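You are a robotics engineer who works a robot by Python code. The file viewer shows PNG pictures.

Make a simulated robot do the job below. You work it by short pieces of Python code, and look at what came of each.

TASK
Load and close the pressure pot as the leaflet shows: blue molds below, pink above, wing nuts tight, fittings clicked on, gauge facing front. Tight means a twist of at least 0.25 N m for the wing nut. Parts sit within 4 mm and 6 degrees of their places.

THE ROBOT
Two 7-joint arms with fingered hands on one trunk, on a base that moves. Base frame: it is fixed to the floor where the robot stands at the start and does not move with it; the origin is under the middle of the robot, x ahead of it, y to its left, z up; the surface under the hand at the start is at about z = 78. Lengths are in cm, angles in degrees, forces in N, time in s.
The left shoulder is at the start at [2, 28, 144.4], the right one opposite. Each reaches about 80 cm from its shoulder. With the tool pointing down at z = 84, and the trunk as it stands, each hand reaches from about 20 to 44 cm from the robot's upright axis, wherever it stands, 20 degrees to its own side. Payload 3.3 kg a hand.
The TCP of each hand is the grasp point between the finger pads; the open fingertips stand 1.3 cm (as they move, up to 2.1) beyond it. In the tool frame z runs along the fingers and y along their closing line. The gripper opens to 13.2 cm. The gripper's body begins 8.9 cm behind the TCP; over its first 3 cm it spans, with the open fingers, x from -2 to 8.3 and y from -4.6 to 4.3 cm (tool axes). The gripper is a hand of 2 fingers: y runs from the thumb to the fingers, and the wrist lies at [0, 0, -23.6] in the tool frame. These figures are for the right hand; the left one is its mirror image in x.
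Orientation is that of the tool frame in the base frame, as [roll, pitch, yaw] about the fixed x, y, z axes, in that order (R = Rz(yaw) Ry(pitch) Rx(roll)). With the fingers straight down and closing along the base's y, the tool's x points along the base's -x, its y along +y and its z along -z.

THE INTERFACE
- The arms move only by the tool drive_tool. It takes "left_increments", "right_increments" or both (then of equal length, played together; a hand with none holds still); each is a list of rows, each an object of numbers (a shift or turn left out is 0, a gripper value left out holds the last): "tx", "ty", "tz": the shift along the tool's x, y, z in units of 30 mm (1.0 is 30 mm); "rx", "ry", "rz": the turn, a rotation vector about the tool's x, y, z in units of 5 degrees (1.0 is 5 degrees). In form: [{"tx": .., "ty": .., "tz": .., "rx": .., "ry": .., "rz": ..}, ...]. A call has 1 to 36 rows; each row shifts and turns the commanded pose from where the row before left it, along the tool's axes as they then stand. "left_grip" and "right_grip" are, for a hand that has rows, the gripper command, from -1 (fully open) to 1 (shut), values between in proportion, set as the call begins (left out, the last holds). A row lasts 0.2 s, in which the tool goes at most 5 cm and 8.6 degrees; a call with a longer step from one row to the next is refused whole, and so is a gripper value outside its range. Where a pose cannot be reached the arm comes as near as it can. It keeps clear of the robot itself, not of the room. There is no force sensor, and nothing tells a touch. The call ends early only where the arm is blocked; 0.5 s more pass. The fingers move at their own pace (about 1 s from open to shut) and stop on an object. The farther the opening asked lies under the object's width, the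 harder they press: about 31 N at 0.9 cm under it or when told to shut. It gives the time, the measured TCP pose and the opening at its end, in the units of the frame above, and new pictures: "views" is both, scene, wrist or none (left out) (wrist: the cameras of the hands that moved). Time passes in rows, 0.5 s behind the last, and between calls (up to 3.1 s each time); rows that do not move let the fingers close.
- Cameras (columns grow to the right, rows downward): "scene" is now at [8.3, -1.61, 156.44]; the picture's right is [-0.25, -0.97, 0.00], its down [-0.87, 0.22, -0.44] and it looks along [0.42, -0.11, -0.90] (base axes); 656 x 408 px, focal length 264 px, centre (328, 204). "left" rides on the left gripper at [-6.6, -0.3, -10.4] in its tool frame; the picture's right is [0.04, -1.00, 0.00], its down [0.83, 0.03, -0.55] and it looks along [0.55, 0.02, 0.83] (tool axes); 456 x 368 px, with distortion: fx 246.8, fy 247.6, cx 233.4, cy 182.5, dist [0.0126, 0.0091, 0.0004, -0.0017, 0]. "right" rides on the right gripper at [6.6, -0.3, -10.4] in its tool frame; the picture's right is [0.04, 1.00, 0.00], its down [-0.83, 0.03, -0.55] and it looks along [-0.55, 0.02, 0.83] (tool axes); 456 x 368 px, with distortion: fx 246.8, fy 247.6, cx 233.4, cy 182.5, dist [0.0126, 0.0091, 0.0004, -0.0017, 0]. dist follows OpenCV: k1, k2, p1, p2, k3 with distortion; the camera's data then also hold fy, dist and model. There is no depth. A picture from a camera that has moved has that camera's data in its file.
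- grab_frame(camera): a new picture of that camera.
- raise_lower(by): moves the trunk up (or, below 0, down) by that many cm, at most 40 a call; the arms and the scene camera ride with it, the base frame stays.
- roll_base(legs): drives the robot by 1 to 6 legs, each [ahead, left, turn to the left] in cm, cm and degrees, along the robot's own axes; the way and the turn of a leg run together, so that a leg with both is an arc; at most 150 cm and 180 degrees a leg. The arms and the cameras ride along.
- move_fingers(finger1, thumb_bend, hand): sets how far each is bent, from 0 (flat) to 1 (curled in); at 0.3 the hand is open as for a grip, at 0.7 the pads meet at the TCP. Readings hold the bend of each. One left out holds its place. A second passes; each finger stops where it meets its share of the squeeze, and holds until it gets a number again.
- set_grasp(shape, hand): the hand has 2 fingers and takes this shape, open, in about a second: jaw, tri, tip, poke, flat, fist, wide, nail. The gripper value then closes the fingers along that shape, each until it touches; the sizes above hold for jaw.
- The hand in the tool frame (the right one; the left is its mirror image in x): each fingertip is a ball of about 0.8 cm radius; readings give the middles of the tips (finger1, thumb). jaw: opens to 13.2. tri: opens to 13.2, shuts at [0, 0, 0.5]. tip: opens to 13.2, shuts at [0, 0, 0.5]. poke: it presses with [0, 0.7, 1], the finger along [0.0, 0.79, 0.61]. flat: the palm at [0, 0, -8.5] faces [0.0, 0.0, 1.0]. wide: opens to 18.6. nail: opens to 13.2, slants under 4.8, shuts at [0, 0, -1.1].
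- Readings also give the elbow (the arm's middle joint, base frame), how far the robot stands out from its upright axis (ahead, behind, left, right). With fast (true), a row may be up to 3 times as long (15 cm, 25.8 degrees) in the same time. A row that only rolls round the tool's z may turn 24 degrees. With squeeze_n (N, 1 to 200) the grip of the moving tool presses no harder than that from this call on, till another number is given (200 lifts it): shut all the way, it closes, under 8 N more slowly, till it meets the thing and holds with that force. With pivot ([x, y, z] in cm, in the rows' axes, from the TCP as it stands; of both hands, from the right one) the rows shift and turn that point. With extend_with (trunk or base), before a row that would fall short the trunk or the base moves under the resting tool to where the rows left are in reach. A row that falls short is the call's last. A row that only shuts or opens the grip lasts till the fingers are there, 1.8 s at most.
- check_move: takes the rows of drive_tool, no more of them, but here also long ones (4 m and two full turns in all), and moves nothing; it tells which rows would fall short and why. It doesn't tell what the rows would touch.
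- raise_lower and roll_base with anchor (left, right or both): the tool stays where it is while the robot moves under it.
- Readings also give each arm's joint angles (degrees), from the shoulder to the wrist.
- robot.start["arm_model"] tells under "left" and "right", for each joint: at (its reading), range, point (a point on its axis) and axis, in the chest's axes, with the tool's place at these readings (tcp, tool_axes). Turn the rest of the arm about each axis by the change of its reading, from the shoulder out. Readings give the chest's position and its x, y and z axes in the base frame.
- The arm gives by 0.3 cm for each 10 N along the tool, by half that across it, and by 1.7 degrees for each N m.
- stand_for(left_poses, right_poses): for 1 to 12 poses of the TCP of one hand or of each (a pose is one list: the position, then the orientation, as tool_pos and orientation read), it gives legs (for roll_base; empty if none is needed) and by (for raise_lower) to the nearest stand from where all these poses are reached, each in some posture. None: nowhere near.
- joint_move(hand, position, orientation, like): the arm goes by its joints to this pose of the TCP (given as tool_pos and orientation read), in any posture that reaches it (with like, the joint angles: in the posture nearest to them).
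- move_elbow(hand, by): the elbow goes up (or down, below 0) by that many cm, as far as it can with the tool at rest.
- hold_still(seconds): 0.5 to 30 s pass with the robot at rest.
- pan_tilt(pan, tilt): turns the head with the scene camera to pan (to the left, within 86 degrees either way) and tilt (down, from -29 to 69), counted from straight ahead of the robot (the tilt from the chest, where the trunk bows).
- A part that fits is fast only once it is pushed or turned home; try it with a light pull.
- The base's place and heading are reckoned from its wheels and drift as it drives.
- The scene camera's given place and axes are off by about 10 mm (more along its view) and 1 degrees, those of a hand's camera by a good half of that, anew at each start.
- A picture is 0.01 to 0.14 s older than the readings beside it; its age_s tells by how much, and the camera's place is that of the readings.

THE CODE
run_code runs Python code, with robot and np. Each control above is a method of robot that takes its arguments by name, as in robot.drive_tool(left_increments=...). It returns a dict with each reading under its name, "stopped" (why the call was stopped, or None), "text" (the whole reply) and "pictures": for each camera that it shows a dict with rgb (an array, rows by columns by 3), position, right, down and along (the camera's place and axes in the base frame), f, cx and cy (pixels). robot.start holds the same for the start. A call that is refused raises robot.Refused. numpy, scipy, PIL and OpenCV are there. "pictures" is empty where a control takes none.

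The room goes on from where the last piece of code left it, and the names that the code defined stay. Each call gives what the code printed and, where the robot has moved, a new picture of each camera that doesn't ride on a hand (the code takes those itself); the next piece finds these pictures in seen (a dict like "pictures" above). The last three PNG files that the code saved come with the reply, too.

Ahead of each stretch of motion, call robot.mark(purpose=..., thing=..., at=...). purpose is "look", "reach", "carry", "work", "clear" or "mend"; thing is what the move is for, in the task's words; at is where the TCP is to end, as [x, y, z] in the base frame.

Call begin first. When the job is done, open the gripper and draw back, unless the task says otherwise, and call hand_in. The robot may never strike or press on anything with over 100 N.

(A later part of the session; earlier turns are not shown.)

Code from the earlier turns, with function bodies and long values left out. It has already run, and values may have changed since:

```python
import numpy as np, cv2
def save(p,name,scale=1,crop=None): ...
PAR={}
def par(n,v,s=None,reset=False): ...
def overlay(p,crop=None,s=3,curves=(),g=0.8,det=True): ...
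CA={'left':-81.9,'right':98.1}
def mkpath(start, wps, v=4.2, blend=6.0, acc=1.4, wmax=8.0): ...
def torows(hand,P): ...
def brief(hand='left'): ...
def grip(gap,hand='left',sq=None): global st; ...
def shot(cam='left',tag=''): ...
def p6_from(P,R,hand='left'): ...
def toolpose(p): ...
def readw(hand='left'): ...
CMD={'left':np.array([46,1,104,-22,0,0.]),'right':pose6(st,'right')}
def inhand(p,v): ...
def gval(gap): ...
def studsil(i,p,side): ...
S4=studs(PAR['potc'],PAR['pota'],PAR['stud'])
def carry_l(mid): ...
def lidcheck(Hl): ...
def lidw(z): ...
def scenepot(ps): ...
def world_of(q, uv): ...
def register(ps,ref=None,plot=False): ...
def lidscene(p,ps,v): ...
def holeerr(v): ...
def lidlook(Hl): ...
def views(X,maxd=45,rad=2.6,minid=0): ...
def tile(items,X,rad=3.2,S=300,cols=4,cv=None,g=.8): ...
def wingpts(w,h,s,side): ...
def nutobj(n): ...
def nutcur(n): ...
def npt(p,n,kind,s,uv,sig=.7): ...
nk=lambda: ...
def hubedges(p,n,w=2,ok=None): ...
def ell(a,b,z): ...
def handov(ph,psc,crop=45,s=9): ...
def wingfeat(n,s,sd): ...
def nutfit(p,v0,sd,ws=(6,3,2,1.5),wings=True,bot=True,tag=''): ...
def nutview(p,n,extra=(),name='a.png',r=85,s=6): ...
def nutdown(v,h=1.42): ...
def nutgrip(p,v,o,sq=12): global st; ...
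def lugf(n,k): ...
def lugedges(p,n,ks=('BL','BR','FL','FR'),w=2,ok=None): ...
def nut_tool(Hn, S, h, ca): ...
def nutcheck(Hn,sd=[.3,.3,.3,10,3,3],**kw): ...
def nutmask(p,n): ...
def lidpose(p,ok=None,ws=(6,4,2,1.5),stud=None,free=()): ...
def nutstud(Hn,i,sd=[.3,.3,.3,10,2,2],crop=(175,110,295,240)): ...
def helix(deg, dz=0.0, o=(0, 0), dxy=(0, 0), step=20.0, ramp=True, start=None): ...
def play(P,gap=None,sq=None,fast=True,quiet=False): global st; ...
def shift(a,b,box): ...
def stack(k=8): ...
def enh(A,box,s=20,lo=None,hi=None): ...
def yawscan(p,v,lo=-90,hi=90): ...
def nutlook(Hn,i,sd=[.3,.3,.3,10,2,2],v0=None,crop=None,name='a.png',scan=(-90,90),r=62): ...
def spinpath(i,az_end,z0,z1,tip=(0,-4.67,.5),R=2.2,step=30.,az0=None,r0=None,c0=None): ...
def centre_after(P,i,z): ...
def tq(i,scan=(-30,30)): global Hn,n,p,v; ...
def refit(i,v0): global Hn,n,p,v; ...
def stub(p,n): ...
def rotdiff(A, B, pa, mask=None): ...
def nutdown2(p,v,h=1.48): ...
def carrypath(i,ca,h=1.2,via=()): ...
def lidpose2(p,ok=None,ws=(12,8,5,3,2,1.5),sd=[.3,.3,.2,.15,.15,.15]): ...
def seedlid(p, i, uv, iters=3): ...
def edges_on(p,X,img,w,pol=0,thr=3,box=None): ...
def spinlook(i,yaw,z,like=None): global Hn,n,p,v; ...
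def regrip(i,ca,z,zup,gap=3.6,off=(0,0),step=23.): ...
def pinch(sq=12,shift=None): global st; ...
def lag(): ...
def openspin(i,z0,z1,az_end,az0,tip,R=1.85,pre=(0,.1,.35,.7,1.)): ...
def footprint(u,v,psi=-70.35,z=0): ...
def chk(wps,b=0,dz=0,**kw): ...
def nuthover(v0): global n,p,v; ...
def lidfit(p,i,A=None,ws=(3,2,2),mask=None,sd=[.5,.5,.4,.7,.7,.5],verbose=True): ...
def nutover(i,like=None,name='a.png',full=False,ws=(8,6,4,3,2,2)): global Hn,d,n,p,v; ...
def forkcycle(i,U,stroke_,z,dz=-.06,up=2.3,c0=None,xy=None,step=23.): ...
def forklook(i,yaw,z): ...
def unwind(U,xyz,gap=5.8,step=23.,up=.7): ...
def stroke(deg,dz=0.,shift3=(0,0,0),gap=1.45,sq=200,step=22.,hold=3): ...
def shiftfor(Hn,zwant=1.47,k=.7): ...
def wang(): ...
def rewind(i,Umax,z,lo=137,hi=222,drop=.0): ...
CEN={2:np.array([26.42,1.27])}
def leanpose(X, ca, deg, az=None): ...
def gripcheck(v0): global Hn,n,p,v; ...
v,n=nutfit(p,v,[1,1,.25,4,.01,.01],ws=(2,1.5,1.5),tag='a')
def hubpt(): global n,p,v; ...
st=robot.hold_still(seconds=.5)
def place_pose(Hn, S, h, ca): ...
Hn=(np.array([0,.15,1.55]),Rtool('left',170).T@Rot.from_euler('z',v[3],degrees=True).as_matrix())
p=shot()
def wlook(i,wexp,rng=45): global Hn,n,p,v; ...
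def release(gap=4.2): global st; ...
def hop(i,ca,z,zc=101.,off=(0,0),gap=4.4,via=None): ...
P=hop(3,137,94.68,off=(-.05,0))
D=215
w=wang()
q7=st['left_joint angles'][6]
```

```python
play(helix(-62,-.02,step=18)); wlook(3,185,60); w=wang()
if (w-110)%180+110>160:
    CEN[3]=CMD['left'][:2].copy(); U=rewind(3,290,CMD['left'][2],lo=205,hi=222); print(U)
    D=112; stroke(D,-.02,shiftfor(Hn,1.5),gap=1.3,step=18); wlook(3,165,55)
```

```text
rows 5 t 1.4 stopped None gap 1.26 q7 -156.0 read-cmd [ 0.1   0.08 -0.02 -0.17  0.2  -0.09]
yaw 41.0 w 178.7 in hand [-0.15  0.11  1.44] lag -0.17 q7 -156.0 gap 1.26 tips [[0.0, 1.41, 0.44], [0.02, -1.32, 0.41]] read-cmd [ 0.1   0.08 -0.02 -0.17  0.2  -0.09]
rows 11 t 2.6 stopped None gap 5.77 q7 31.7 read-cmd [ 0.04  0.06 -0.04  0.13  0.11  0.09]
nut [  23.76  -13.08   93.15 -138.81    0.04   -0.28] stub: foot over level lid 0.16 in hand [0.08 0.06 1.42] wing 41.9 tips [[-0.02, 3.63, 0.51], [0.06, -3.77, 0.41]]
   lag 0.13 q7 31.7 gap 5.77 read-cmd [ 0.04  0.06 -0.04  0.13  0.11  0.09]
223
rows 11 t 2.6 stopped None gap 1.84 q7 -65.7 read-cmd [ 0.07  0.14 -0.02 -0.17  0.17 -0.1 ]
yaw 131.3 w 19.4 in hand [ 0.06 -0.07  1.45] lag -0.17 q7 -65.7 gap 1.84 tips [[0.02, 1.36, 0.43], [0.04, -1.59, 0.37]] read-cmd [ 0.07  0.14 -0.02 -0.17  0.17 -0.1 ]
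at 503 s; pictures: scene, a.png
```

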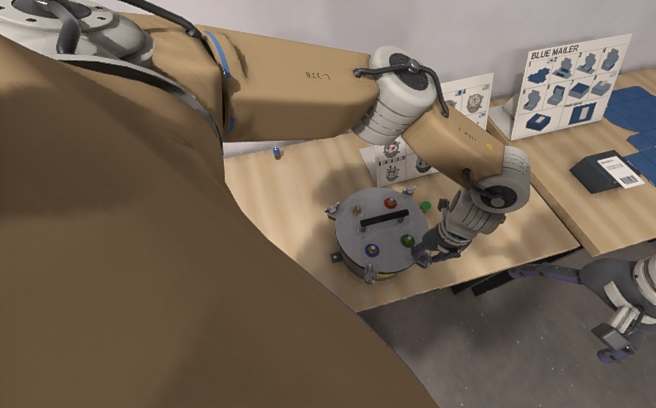

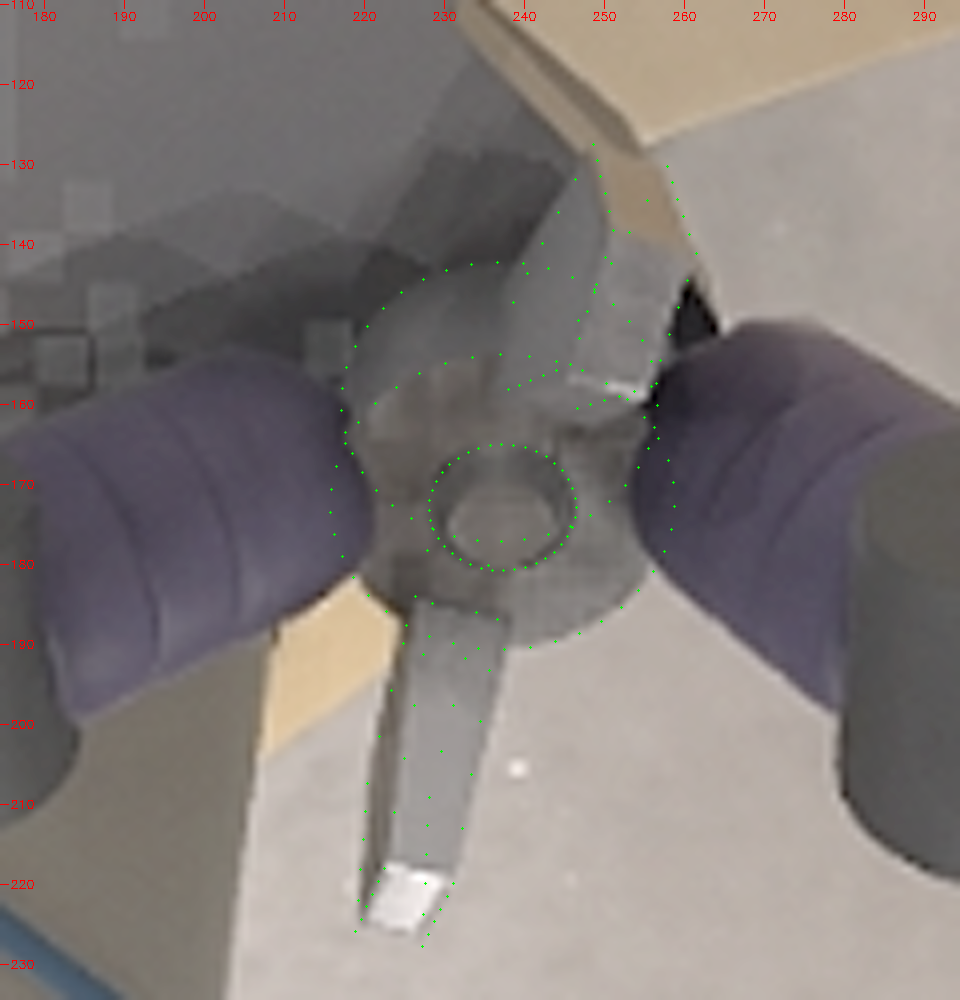

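```python
play(helix(-90,-.02,step=18)); wlook(3,160,45)
```

```text
rows 6 t 2.3 stopped None gap 1.56 q7 -140.0 read-cmd [ 0.07  0.04 -0.04 -0.17  0.08 -0.27]
yaw 90.1 w 150.6 in hand [ 0.02 -0.02  1.58] lag -0.17 q7 -140.0 gap 1.56 tips [[0.04, 1.18, 0.33], [0.0, -1.32, 0.33]] read-cmd [ 0.07  0.04 -0.04 -0.17  0.08 -0.27]
at 505 s; pictures: scene, a.png
```

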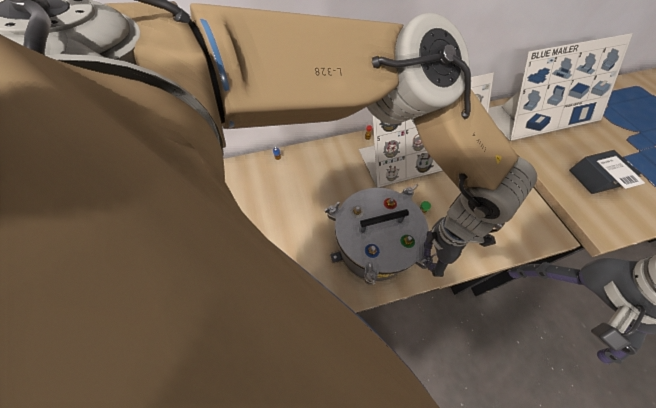

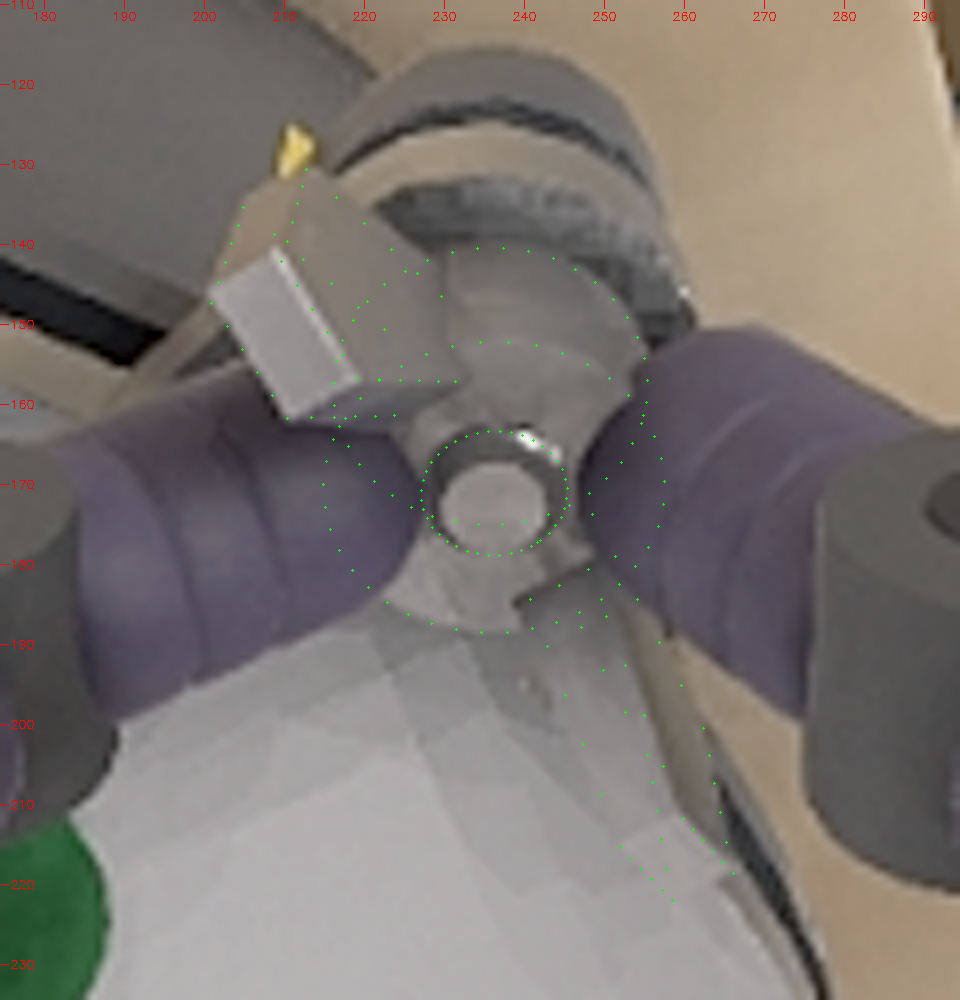

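```python
CEN[3]=CMD['left'][:2].copy(); unwind(168,[*CEN[3],CMD['left'][2]]); wlook(3,138,20); lag0=lag()
stroke(75,-.02,shiftfor(Hn,1.5),gap=1.3,step=14); wlook(3,120,20)
```

```text
rows 9 t 4.5 stopped None gap 5.86 q7 0.9 read-cmd [-0.    0.04 -0.18 -0.07  0.37 -0.19]
yaw 90.5 w 138.3 in hand [-0.03  0.03  1.34] lag -0.07 q7 0.9 gap 5.86 tips [[-0.02, 3.64, 0.51], [0.02, -3.79, 0.41]] read-cmd [-0.    0.04 -0.18 -0.07  0.37 -0.19]
rows 10 t 2.5 stopped stopped in row 10 (left hand): the arm was blocked; the commanded pose is now the measured one gap 1.75 q7 -32.2 read-cmd [ 0.07 -0.45 -0.22 39.12  0.29  1.4 ]
yaw 61.8 w 129.2 in hand [ 0.05 -0.23  1.47] lag 39.12 q7 -32.2 gap 1.75 tips [[0.0, 1.84, 0.53], [0.0, -0.96, 0.18]] read-cmd [ 0.07 -0.45 -0.22 39.12  0.29  1.4 ]
at 512 s; pictures: scene, a.png
```

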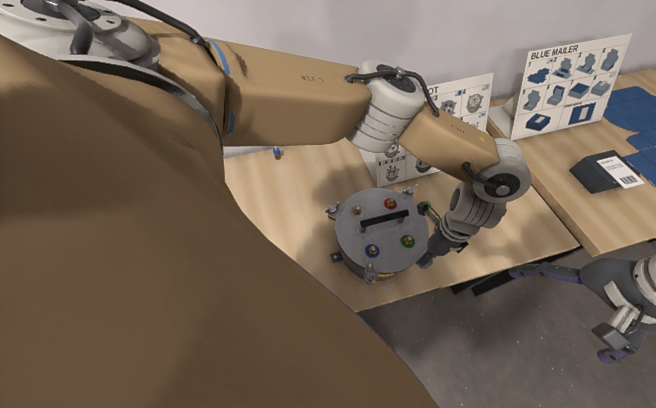

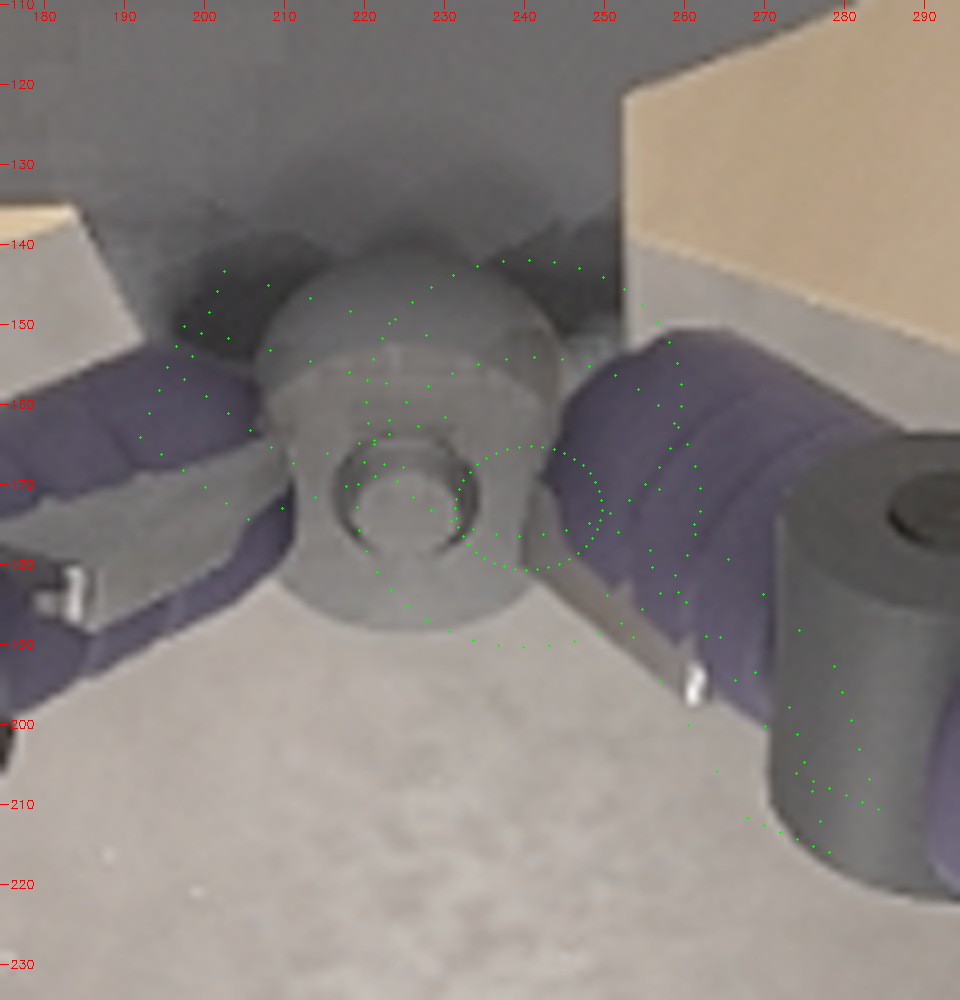

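```python
r_=readw(); r_[3]=CMD['left'][3]+lag(); CMD['left']=r_.copy(); CA['left']=r_[3]; print(r_)
robot.mark(purpose='mend',thing='wing nut',at=[float(x) for x in r_[:3]])
st=robot.drive_tool(left_increments=[{}],left_grip=gval(6.0),squeeze_n=200); brief()
forklook(3,97,93.05); save(overlay(p,(0,0,456,368),2,curves=[],g=.8,det=False),'b.png')
```

```text
[ 23.72 -13.53  94.45  13.12   0.29   1.4 ]
t=513.8 left [ 23.76 -13.3   94.62   4.9    0.23   0.82] gap 6.15 tips [[-0.02, 3.83, 0.44], [-0.01, -3.9, 0.44]] q [67.2, 0.0, -98.0, 56.0, -69.9, -13.9, -38.4] elbow [38.12, -0.76, 132.14] chest z 143.9 
nut [ 23.75 -12.94  93.01  90.53   0.92  -0.09] stub: foot over level lid 0.16 in hand [0.1  0.4  1.58] wing 94.2 tips [[-0.02, 3.83, 0.44], [-0.01, -3.9, 0.44]]
   lag -8.20 q7 -38.4 gap 6.15 read-cmd [ 0.02  0.15  0.17 -8.2  -0.06 -0.58]
at 514 s; pictures: scene, a.png, b.png
```

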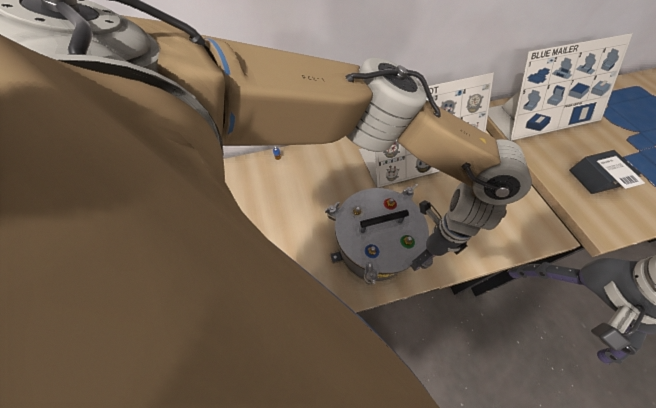

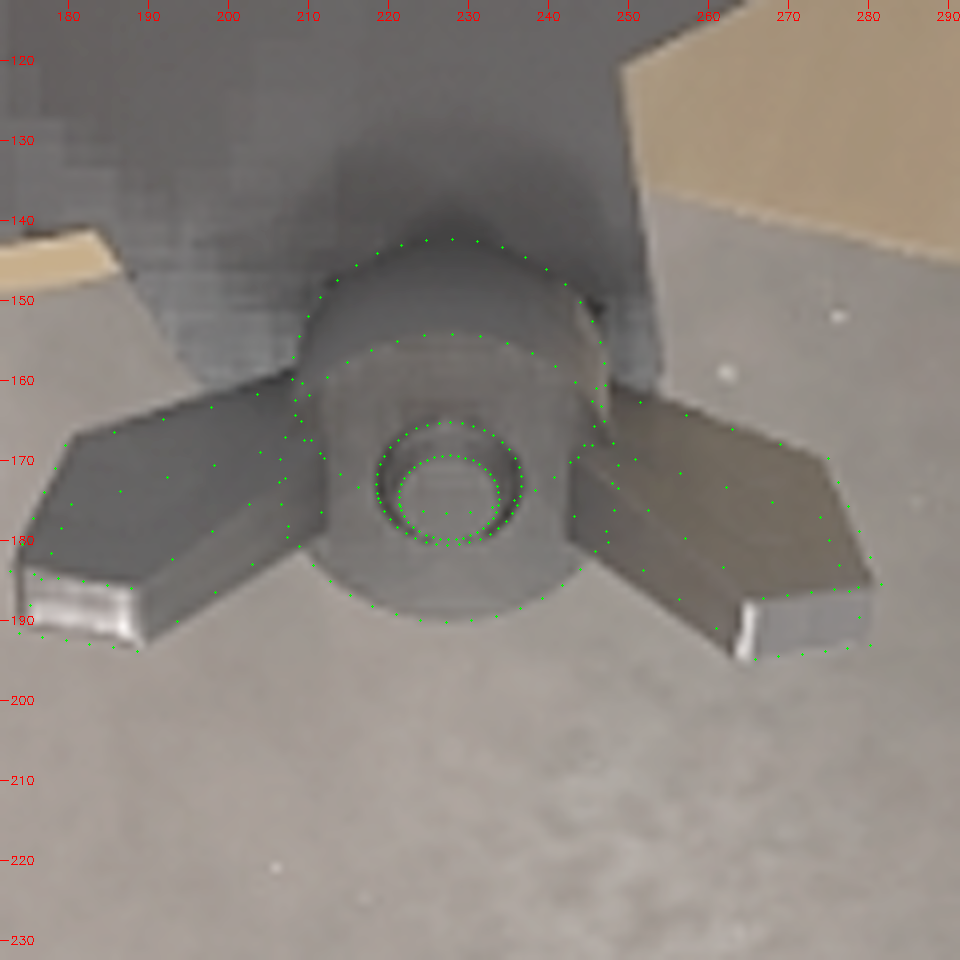

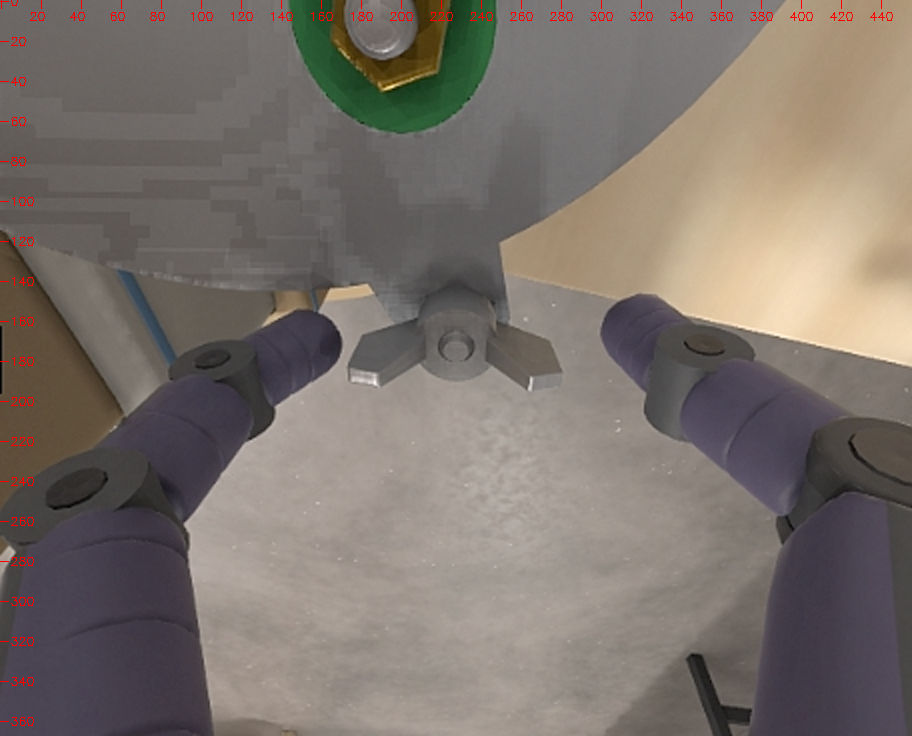

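```python
import inspect
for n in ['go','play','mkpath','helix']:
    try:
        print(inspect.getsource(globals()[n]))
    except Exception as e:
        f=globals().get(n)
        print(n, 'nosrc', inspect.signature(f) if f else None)
print(CMD, readw(), CA, CEN)
print(st['text'])
wlook(3,94,30)
```

```text
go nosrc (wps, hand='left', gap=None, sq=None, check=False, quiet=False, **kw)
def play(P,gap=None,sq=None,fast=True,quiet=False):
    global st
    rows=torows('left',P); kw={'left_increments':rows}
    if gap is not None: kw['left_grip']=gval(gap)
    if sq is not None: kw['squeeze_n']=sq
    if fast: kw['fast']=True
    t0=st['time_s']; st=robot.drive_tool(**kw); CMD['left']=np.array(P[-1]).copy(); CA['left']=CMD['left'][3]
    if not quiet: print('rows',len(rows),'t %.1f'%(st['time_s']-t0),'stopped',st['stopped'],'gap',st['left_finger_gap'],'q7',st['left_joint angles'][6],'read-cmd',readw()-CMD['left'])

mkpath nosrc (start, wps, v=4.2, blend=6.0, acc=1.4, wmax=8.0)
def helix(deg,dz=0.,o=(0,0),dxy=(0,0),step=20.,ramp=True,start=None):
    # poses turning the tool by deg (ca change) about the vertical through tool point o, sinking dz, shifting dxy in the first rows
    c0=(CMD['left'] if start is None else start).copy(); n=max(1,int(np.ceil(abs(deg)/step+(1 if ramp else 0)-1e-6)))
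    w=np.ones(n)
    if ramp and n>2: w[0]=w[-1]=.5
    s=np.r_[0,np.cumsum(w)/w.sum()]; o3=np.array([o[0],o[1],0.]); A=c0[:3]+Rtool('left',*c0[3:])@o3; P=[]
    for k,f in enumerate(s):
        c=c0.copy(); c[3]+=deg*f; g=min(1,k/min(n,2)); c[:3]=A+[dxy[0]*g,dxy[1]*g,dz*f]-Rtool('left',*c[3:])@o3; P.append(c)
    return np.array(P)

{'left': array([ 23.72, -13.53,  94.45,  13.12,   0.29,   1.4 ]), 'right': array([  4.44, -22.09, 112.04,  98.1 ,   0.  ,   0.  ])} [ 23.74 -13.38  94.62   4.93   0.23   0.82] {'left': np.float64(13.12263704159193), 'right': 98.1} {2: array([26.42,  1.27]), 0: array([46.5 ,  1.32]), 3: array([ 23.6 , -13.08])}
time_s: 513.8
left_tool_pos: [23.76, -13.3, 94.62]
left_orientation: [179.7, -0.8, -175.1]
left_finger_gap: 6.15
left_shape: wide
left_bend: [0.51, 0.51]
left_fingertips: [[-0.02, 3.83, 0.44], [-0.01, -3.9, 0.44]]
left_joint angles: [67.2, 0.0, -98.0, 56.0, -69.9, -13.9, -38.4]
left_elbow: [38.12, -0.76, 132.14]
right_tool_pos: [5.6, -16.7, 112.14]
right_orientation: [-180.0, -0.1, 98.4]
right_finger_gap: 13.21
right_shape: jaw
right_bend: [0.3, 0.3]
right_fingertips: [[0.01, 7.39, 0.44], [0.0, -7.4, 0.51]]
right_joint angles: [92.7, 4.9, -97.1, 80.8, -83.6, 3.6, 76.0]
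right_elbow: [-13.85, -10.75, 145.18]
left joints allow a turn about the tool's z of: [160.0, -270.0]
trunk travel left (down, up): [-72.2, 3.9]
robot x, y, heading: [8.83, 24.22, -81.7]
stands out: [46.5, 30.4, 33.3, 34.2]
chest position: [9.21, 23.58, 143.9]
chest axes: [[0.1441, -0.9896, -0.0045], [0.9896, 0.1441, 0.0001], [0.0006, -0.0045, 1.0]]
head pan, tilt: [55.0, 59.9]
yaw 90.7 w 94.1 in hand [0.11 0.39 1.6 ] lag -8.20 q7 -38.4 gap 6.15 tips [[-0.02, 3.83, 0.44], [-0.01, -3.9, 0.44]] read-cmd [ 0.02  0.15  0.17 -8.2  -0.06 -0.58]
at 514 s; pictures: a.png
```

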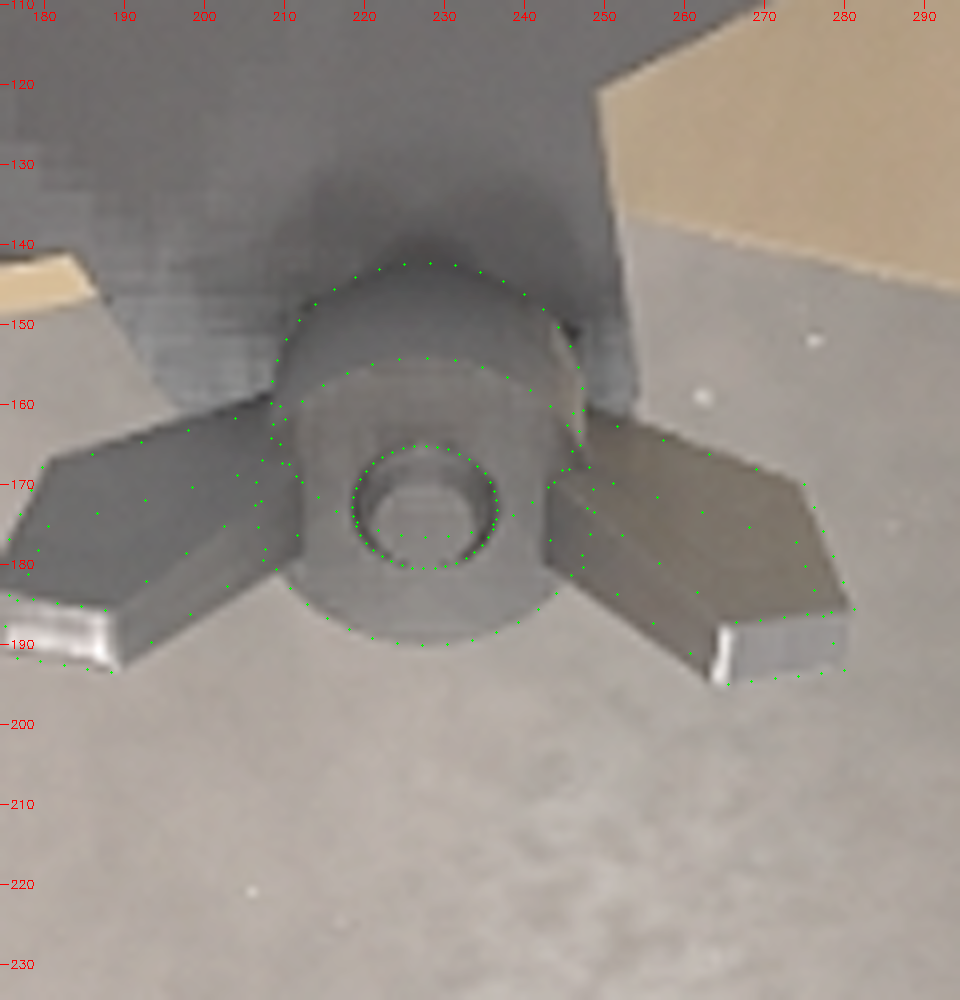

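```python
print(v, readw())
CMD['left']=readw().copy(); CA['left']=CMD['left'][3]
robot.mark(purpose='mend',thing='wing nut',at=[23.66,-13.02,94.62])
c0=CMD['left'].copy(); e=np.array([23.66,-13.02,94.62,c0[3]+50,0,0])
P=np.array([c0+(e-c0)*f for f in (0,.2,.5,.8,1.)])
play(P)
wlook(3,144,15); print(v)
```

```text
[ 23.74 -12.96  93.    90.69   0.21  -0.03] [ 23.74 -13.38  94.62   4.93   0.23   0.82]
rows 4 t 1.2 stopped None gap 6.1 q7 6.5 read-cmd [ 0.03  0.07 -0.04  0.1  -0.11 -0.16]
yaw 104.8 w 130.1 in hand [0.03 0.12 1.48] lag 0.10 q7 6.5 gap 6.1 tips [[0.04, 3.85, 0.46], [-0.01, -3.9, 0.44]] read-cmd [ 0.03  0.07 -0.04  0.1  -0.11 -0.16]
[ 23.67 -13.08  93.11 104.81  -0.16   0.47]
at 515 s; pictures: scene, a.png
```

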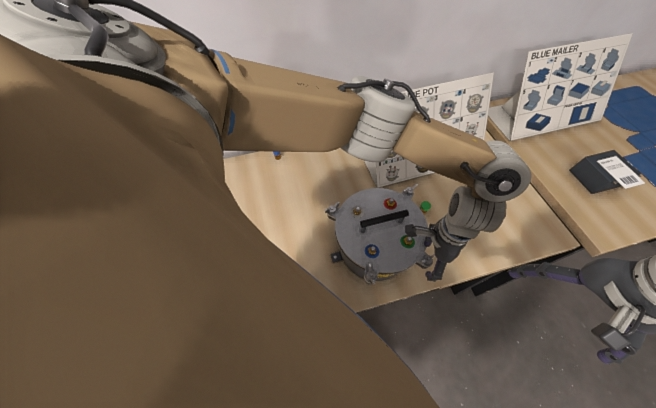

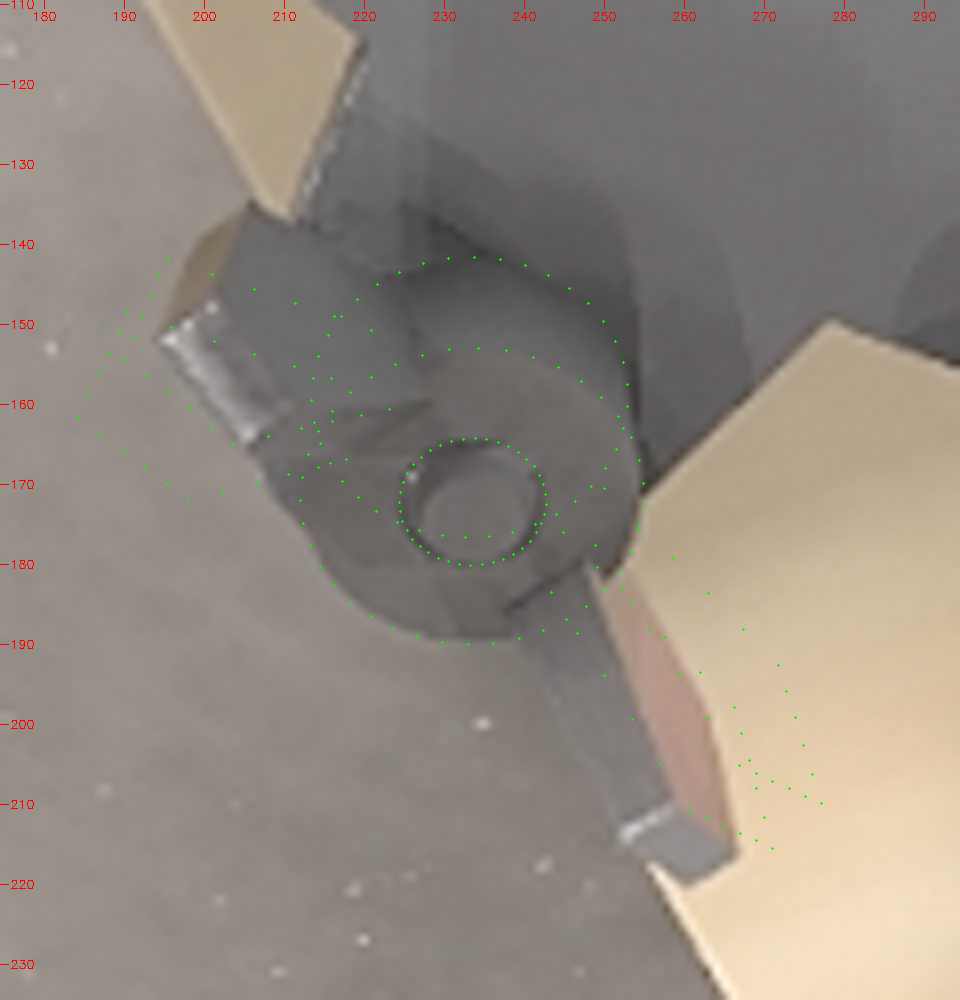

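```python
wlook(3,144.3,3); 
robot.mark(purpose='work',thing='wing nut',at=[23.66,-13.02,94.62])
grip(1.45,sq=200); print(st['left_finger_gap'],st['time_s'])
wlook(3,144.3,4)
```

```text
yaw 90.6 w 144.3 in hand [0.07 0.11 1.54] lag 0.10 q7 6.5 gap 6.1 tips [[0.04, 3.85, 0.46], [-0.01, -3.9, 0.44]] read-cmd [ 0.03  0.07 -0.04  0.1  -0.11 -0.16]
t=516.5 left [ 23.69 -13.03  94.92  54.7   -0.34  -0.13] gap 1.73 tips [[-0.03, 1.14, 0.28], [0.06, -0.76, -0.04]] q [62.2, 0.4, -85.7, 54.9, -75.8, -25.2, 6.7] elbow [38.27, 0.4, 130.7] chest z 143.94 
1.73 516.5
yaw 86.4 w 148.4 in hand [-0.07 -0.13  1.59] lag -0.20 q7 6.7 gap 1.73 tips [[-0.03, 1.14, 0.28], [0.06, -0.76, -0.04]] read-cmd [ 0.   -0.09  0.3  -0.2  -0.34 -0.13]
at 517 s; pictures: scene, a.png
```

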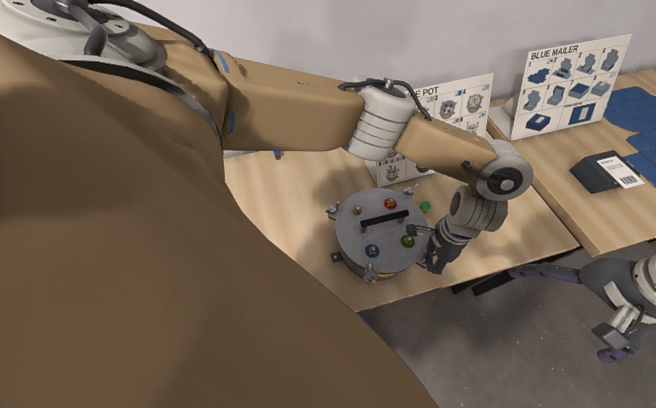

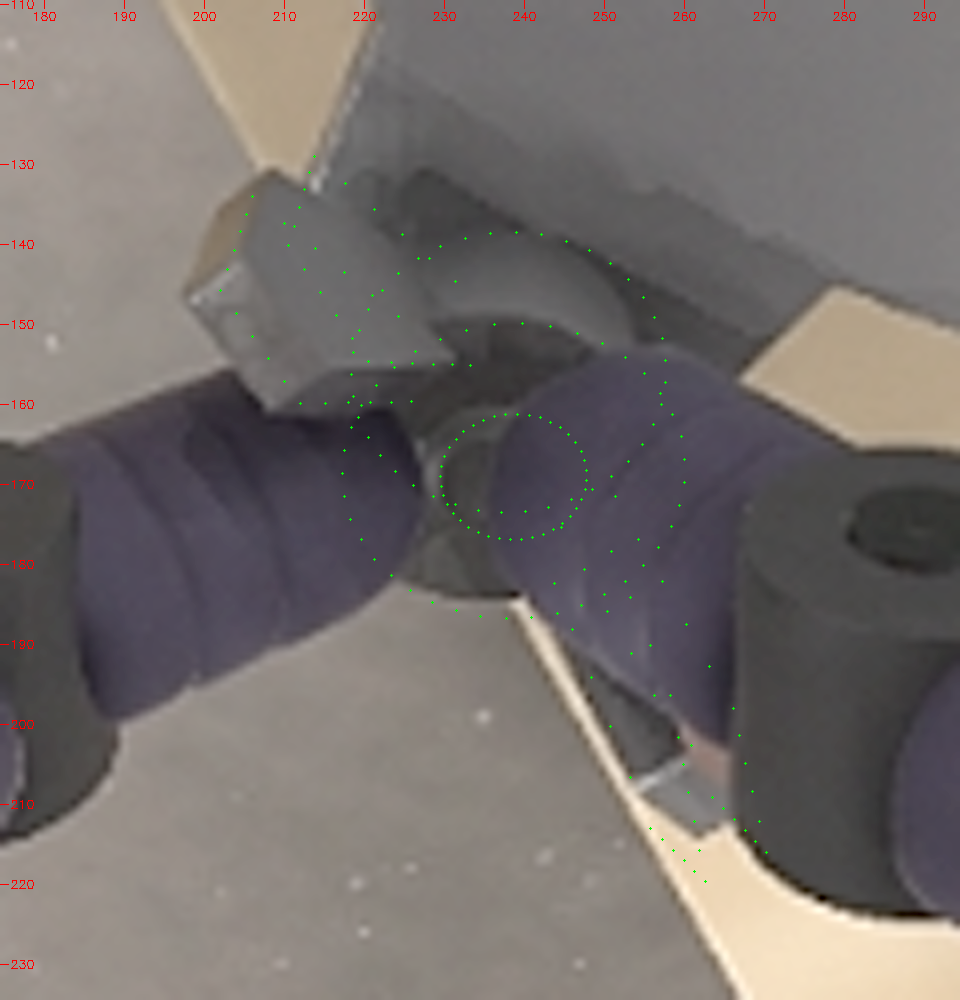

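```python
print(PAR['Nhub']); print(wingpts(PAR['Nwing'],PAR['Nhub'],1,1))
p=shot(); A=stack(6); q=dict(p); q['rgb']=A.astype(np.uint8); save(overlay(q,(120,60,360,300),4,g=.7,det=False),'a.png')
```

```text
[0.99 1.21 0.43]
[[0.9  0.2  0.4 ]
 [2.22 0.2  1.18]
 [2.3  0.2  2.44]
 [1.65 0.2  2.58]
 [0.75 0.2  1.21]]
at 521 s; pictures: a.png
```

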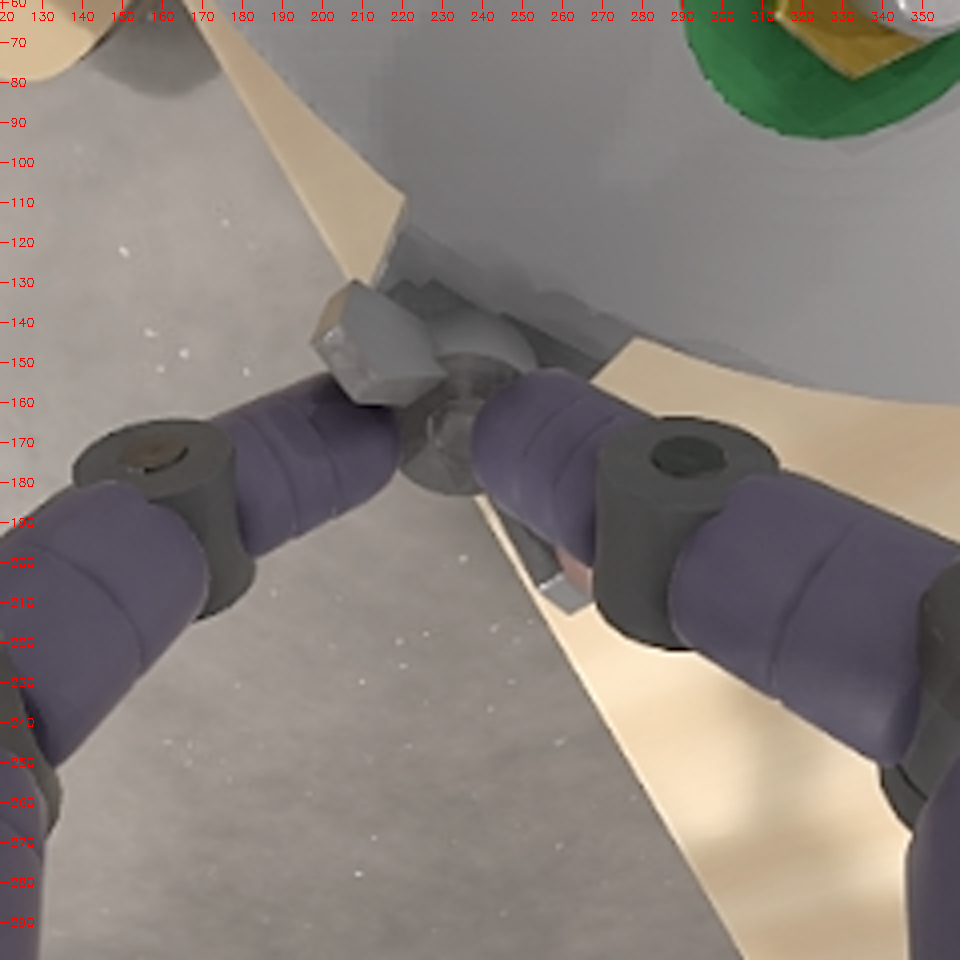

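```python
robot.mark(purpose='work',thing='wing nut',at=[23.68,-13.02,95.2])
c0=CMD['left'].copy(); c1=c0+[.02,0,.58,0,0,0]
P=np.array([c0,c0+(c1-c0)*.6+[0,0,0,-.5,0,0],c1+[0,0,0,-2,0,0],c1+[0,0,0,-8,0,0],c1+[0,0,0,-16,0,0],c1+[0,0,0,-24,0,0],c1+[0,0,0,-30,0,0]])
play(P,gap=2.0,sq=200)
def wlook2(wexp,zh=2.15,rng=15):
    global p,v,n,Hn
    p=shot(); A=stack(3); P_,R_=toolpose(p); ca=p6_from(P_,R_)[3]; v=np.r_[P_+R_@[0,0,zh],ca-wexp+180,0,0]
    q=dict(p); q['rgb']=A.astype(np.uint8)
    try:
        v,n=nutfit(p,v,[.12,.12,.08,4,.3,.3],ws=(2.5,2),wings=False); y=yawscan(q,v,-rng,rng); v[3]=y[0]; print(y); v,n=nutfit(p,v,[.12,.12,.08,2,.3,.3],ws=(1.5,1.5),tag='a')
    except Exception as e: print('fit',e); n='ntx'; par(n,v,np.ones(6),reset=True)
    Hn=inhand(p,v); print('yaw %.1f w %.1f'%(v[3]%180,wang()),'in hand',Hn[0],'lag %.2f'%lag(),'q7',st['left_joint angles'][6],'gap',st['left_finger_gap'],'tips',st['left_fingertips'],'read-cmd',readw()-CMD['left'])
    save(overlay(q,(170,95,300,225),7,curves=nutcur(n),g=.7,det=False),'a.png')
wlook2(116)
```

```text
rows 6 t 6.0 stopped None gap 2.05 q7 -18.7 read-cmd [-0.05 -0.06  0.07  0.3  -0.04  0.09]
(np.float64(89.3972337516924), np.float64(3.116994090827607), (np.float64(1.8822596685957624), np.float64(102.8972337516924)))
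yaw 89.5 w 115.8 in hand [-0.    0.03  2.13] lag 0.30 q7 -18.7 gap 2.05 tips [[-0.03, 1.9, 0.53], [-0.02, -1.81, 0.52]] read-cmd [-0.05 -0.06  0.07  0.3  -0.04  0.09]
at 523 s; pictures: scene, a.png
```

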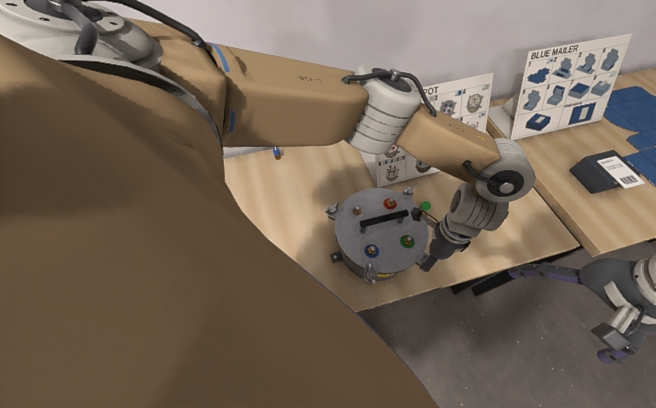

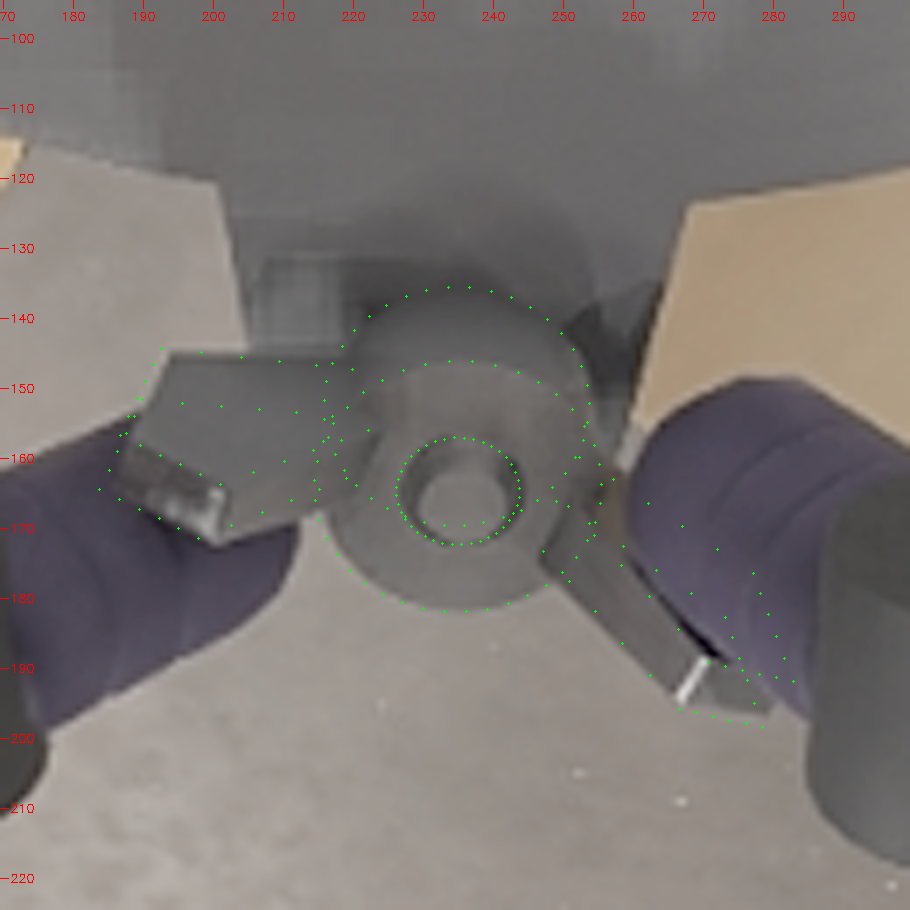

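```python
play(helix(-8,0,step=4,ramp=False)); wlook2(111,rng=10)
```

```text
rows 2 t 4.7 stopped None gap 2.11 q7 -24.2 read-cmd [-0.05 -0.08  0.06  2.7   0.18  0.38]
(np.float64(88.96495315608946), np.float64(2.6302323808750927), None)
yaw 87.3 w 112.1 in hand [-0.01  0.06  2.11] lag 2.70 q7 -24.2 gap 2.11 tips [[-0.04, 2.01, 0.55], [0.05, -2.04, 0.49]] read-cmd [-0.05 -0.08  0.06  2.7   0.18  0.38]
at 528 s; pictures: scene, a.png
```

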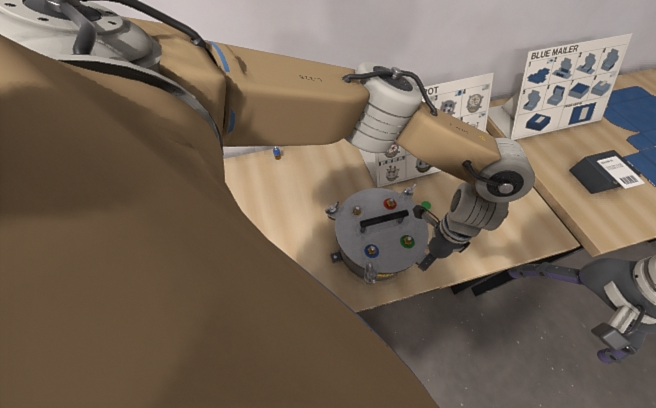

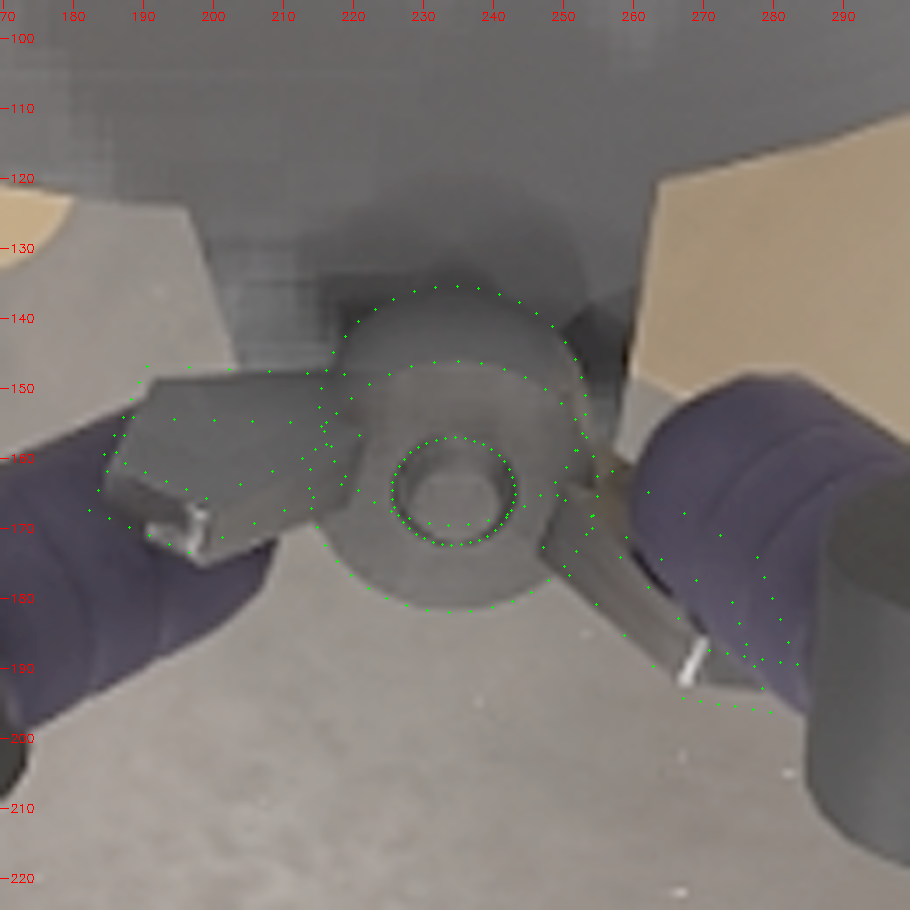

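```python
robot.mark(purpose='clear',thing='wing nut',at=[23.68,-13.02,95.2])
release(5.2)
spinlook(3,89,93.05); print(readw(),lag())
```

```text
spring-back: reading 2.70, joint 7 1.90, picture 3.53 deg -> about 2.08 N m [ 0.49 -0.26 -3.53  0.18 -0.27  0.14]
nut [ 23.58 -13.08  93.08  90.42   0.01   0.1 ] stub: foot over level lid 0.13 in hand [0.1  0.07 2.15] wing 106.4 tips [[0.06, 3.46, 0.48], [-0.11, -3.5, 0.48]]
[ 23.75 -13.22  95.2   16.93  -0.1   -0.03] 0.0020944339138964096
at 530 s; pictures: scene, a.png
```

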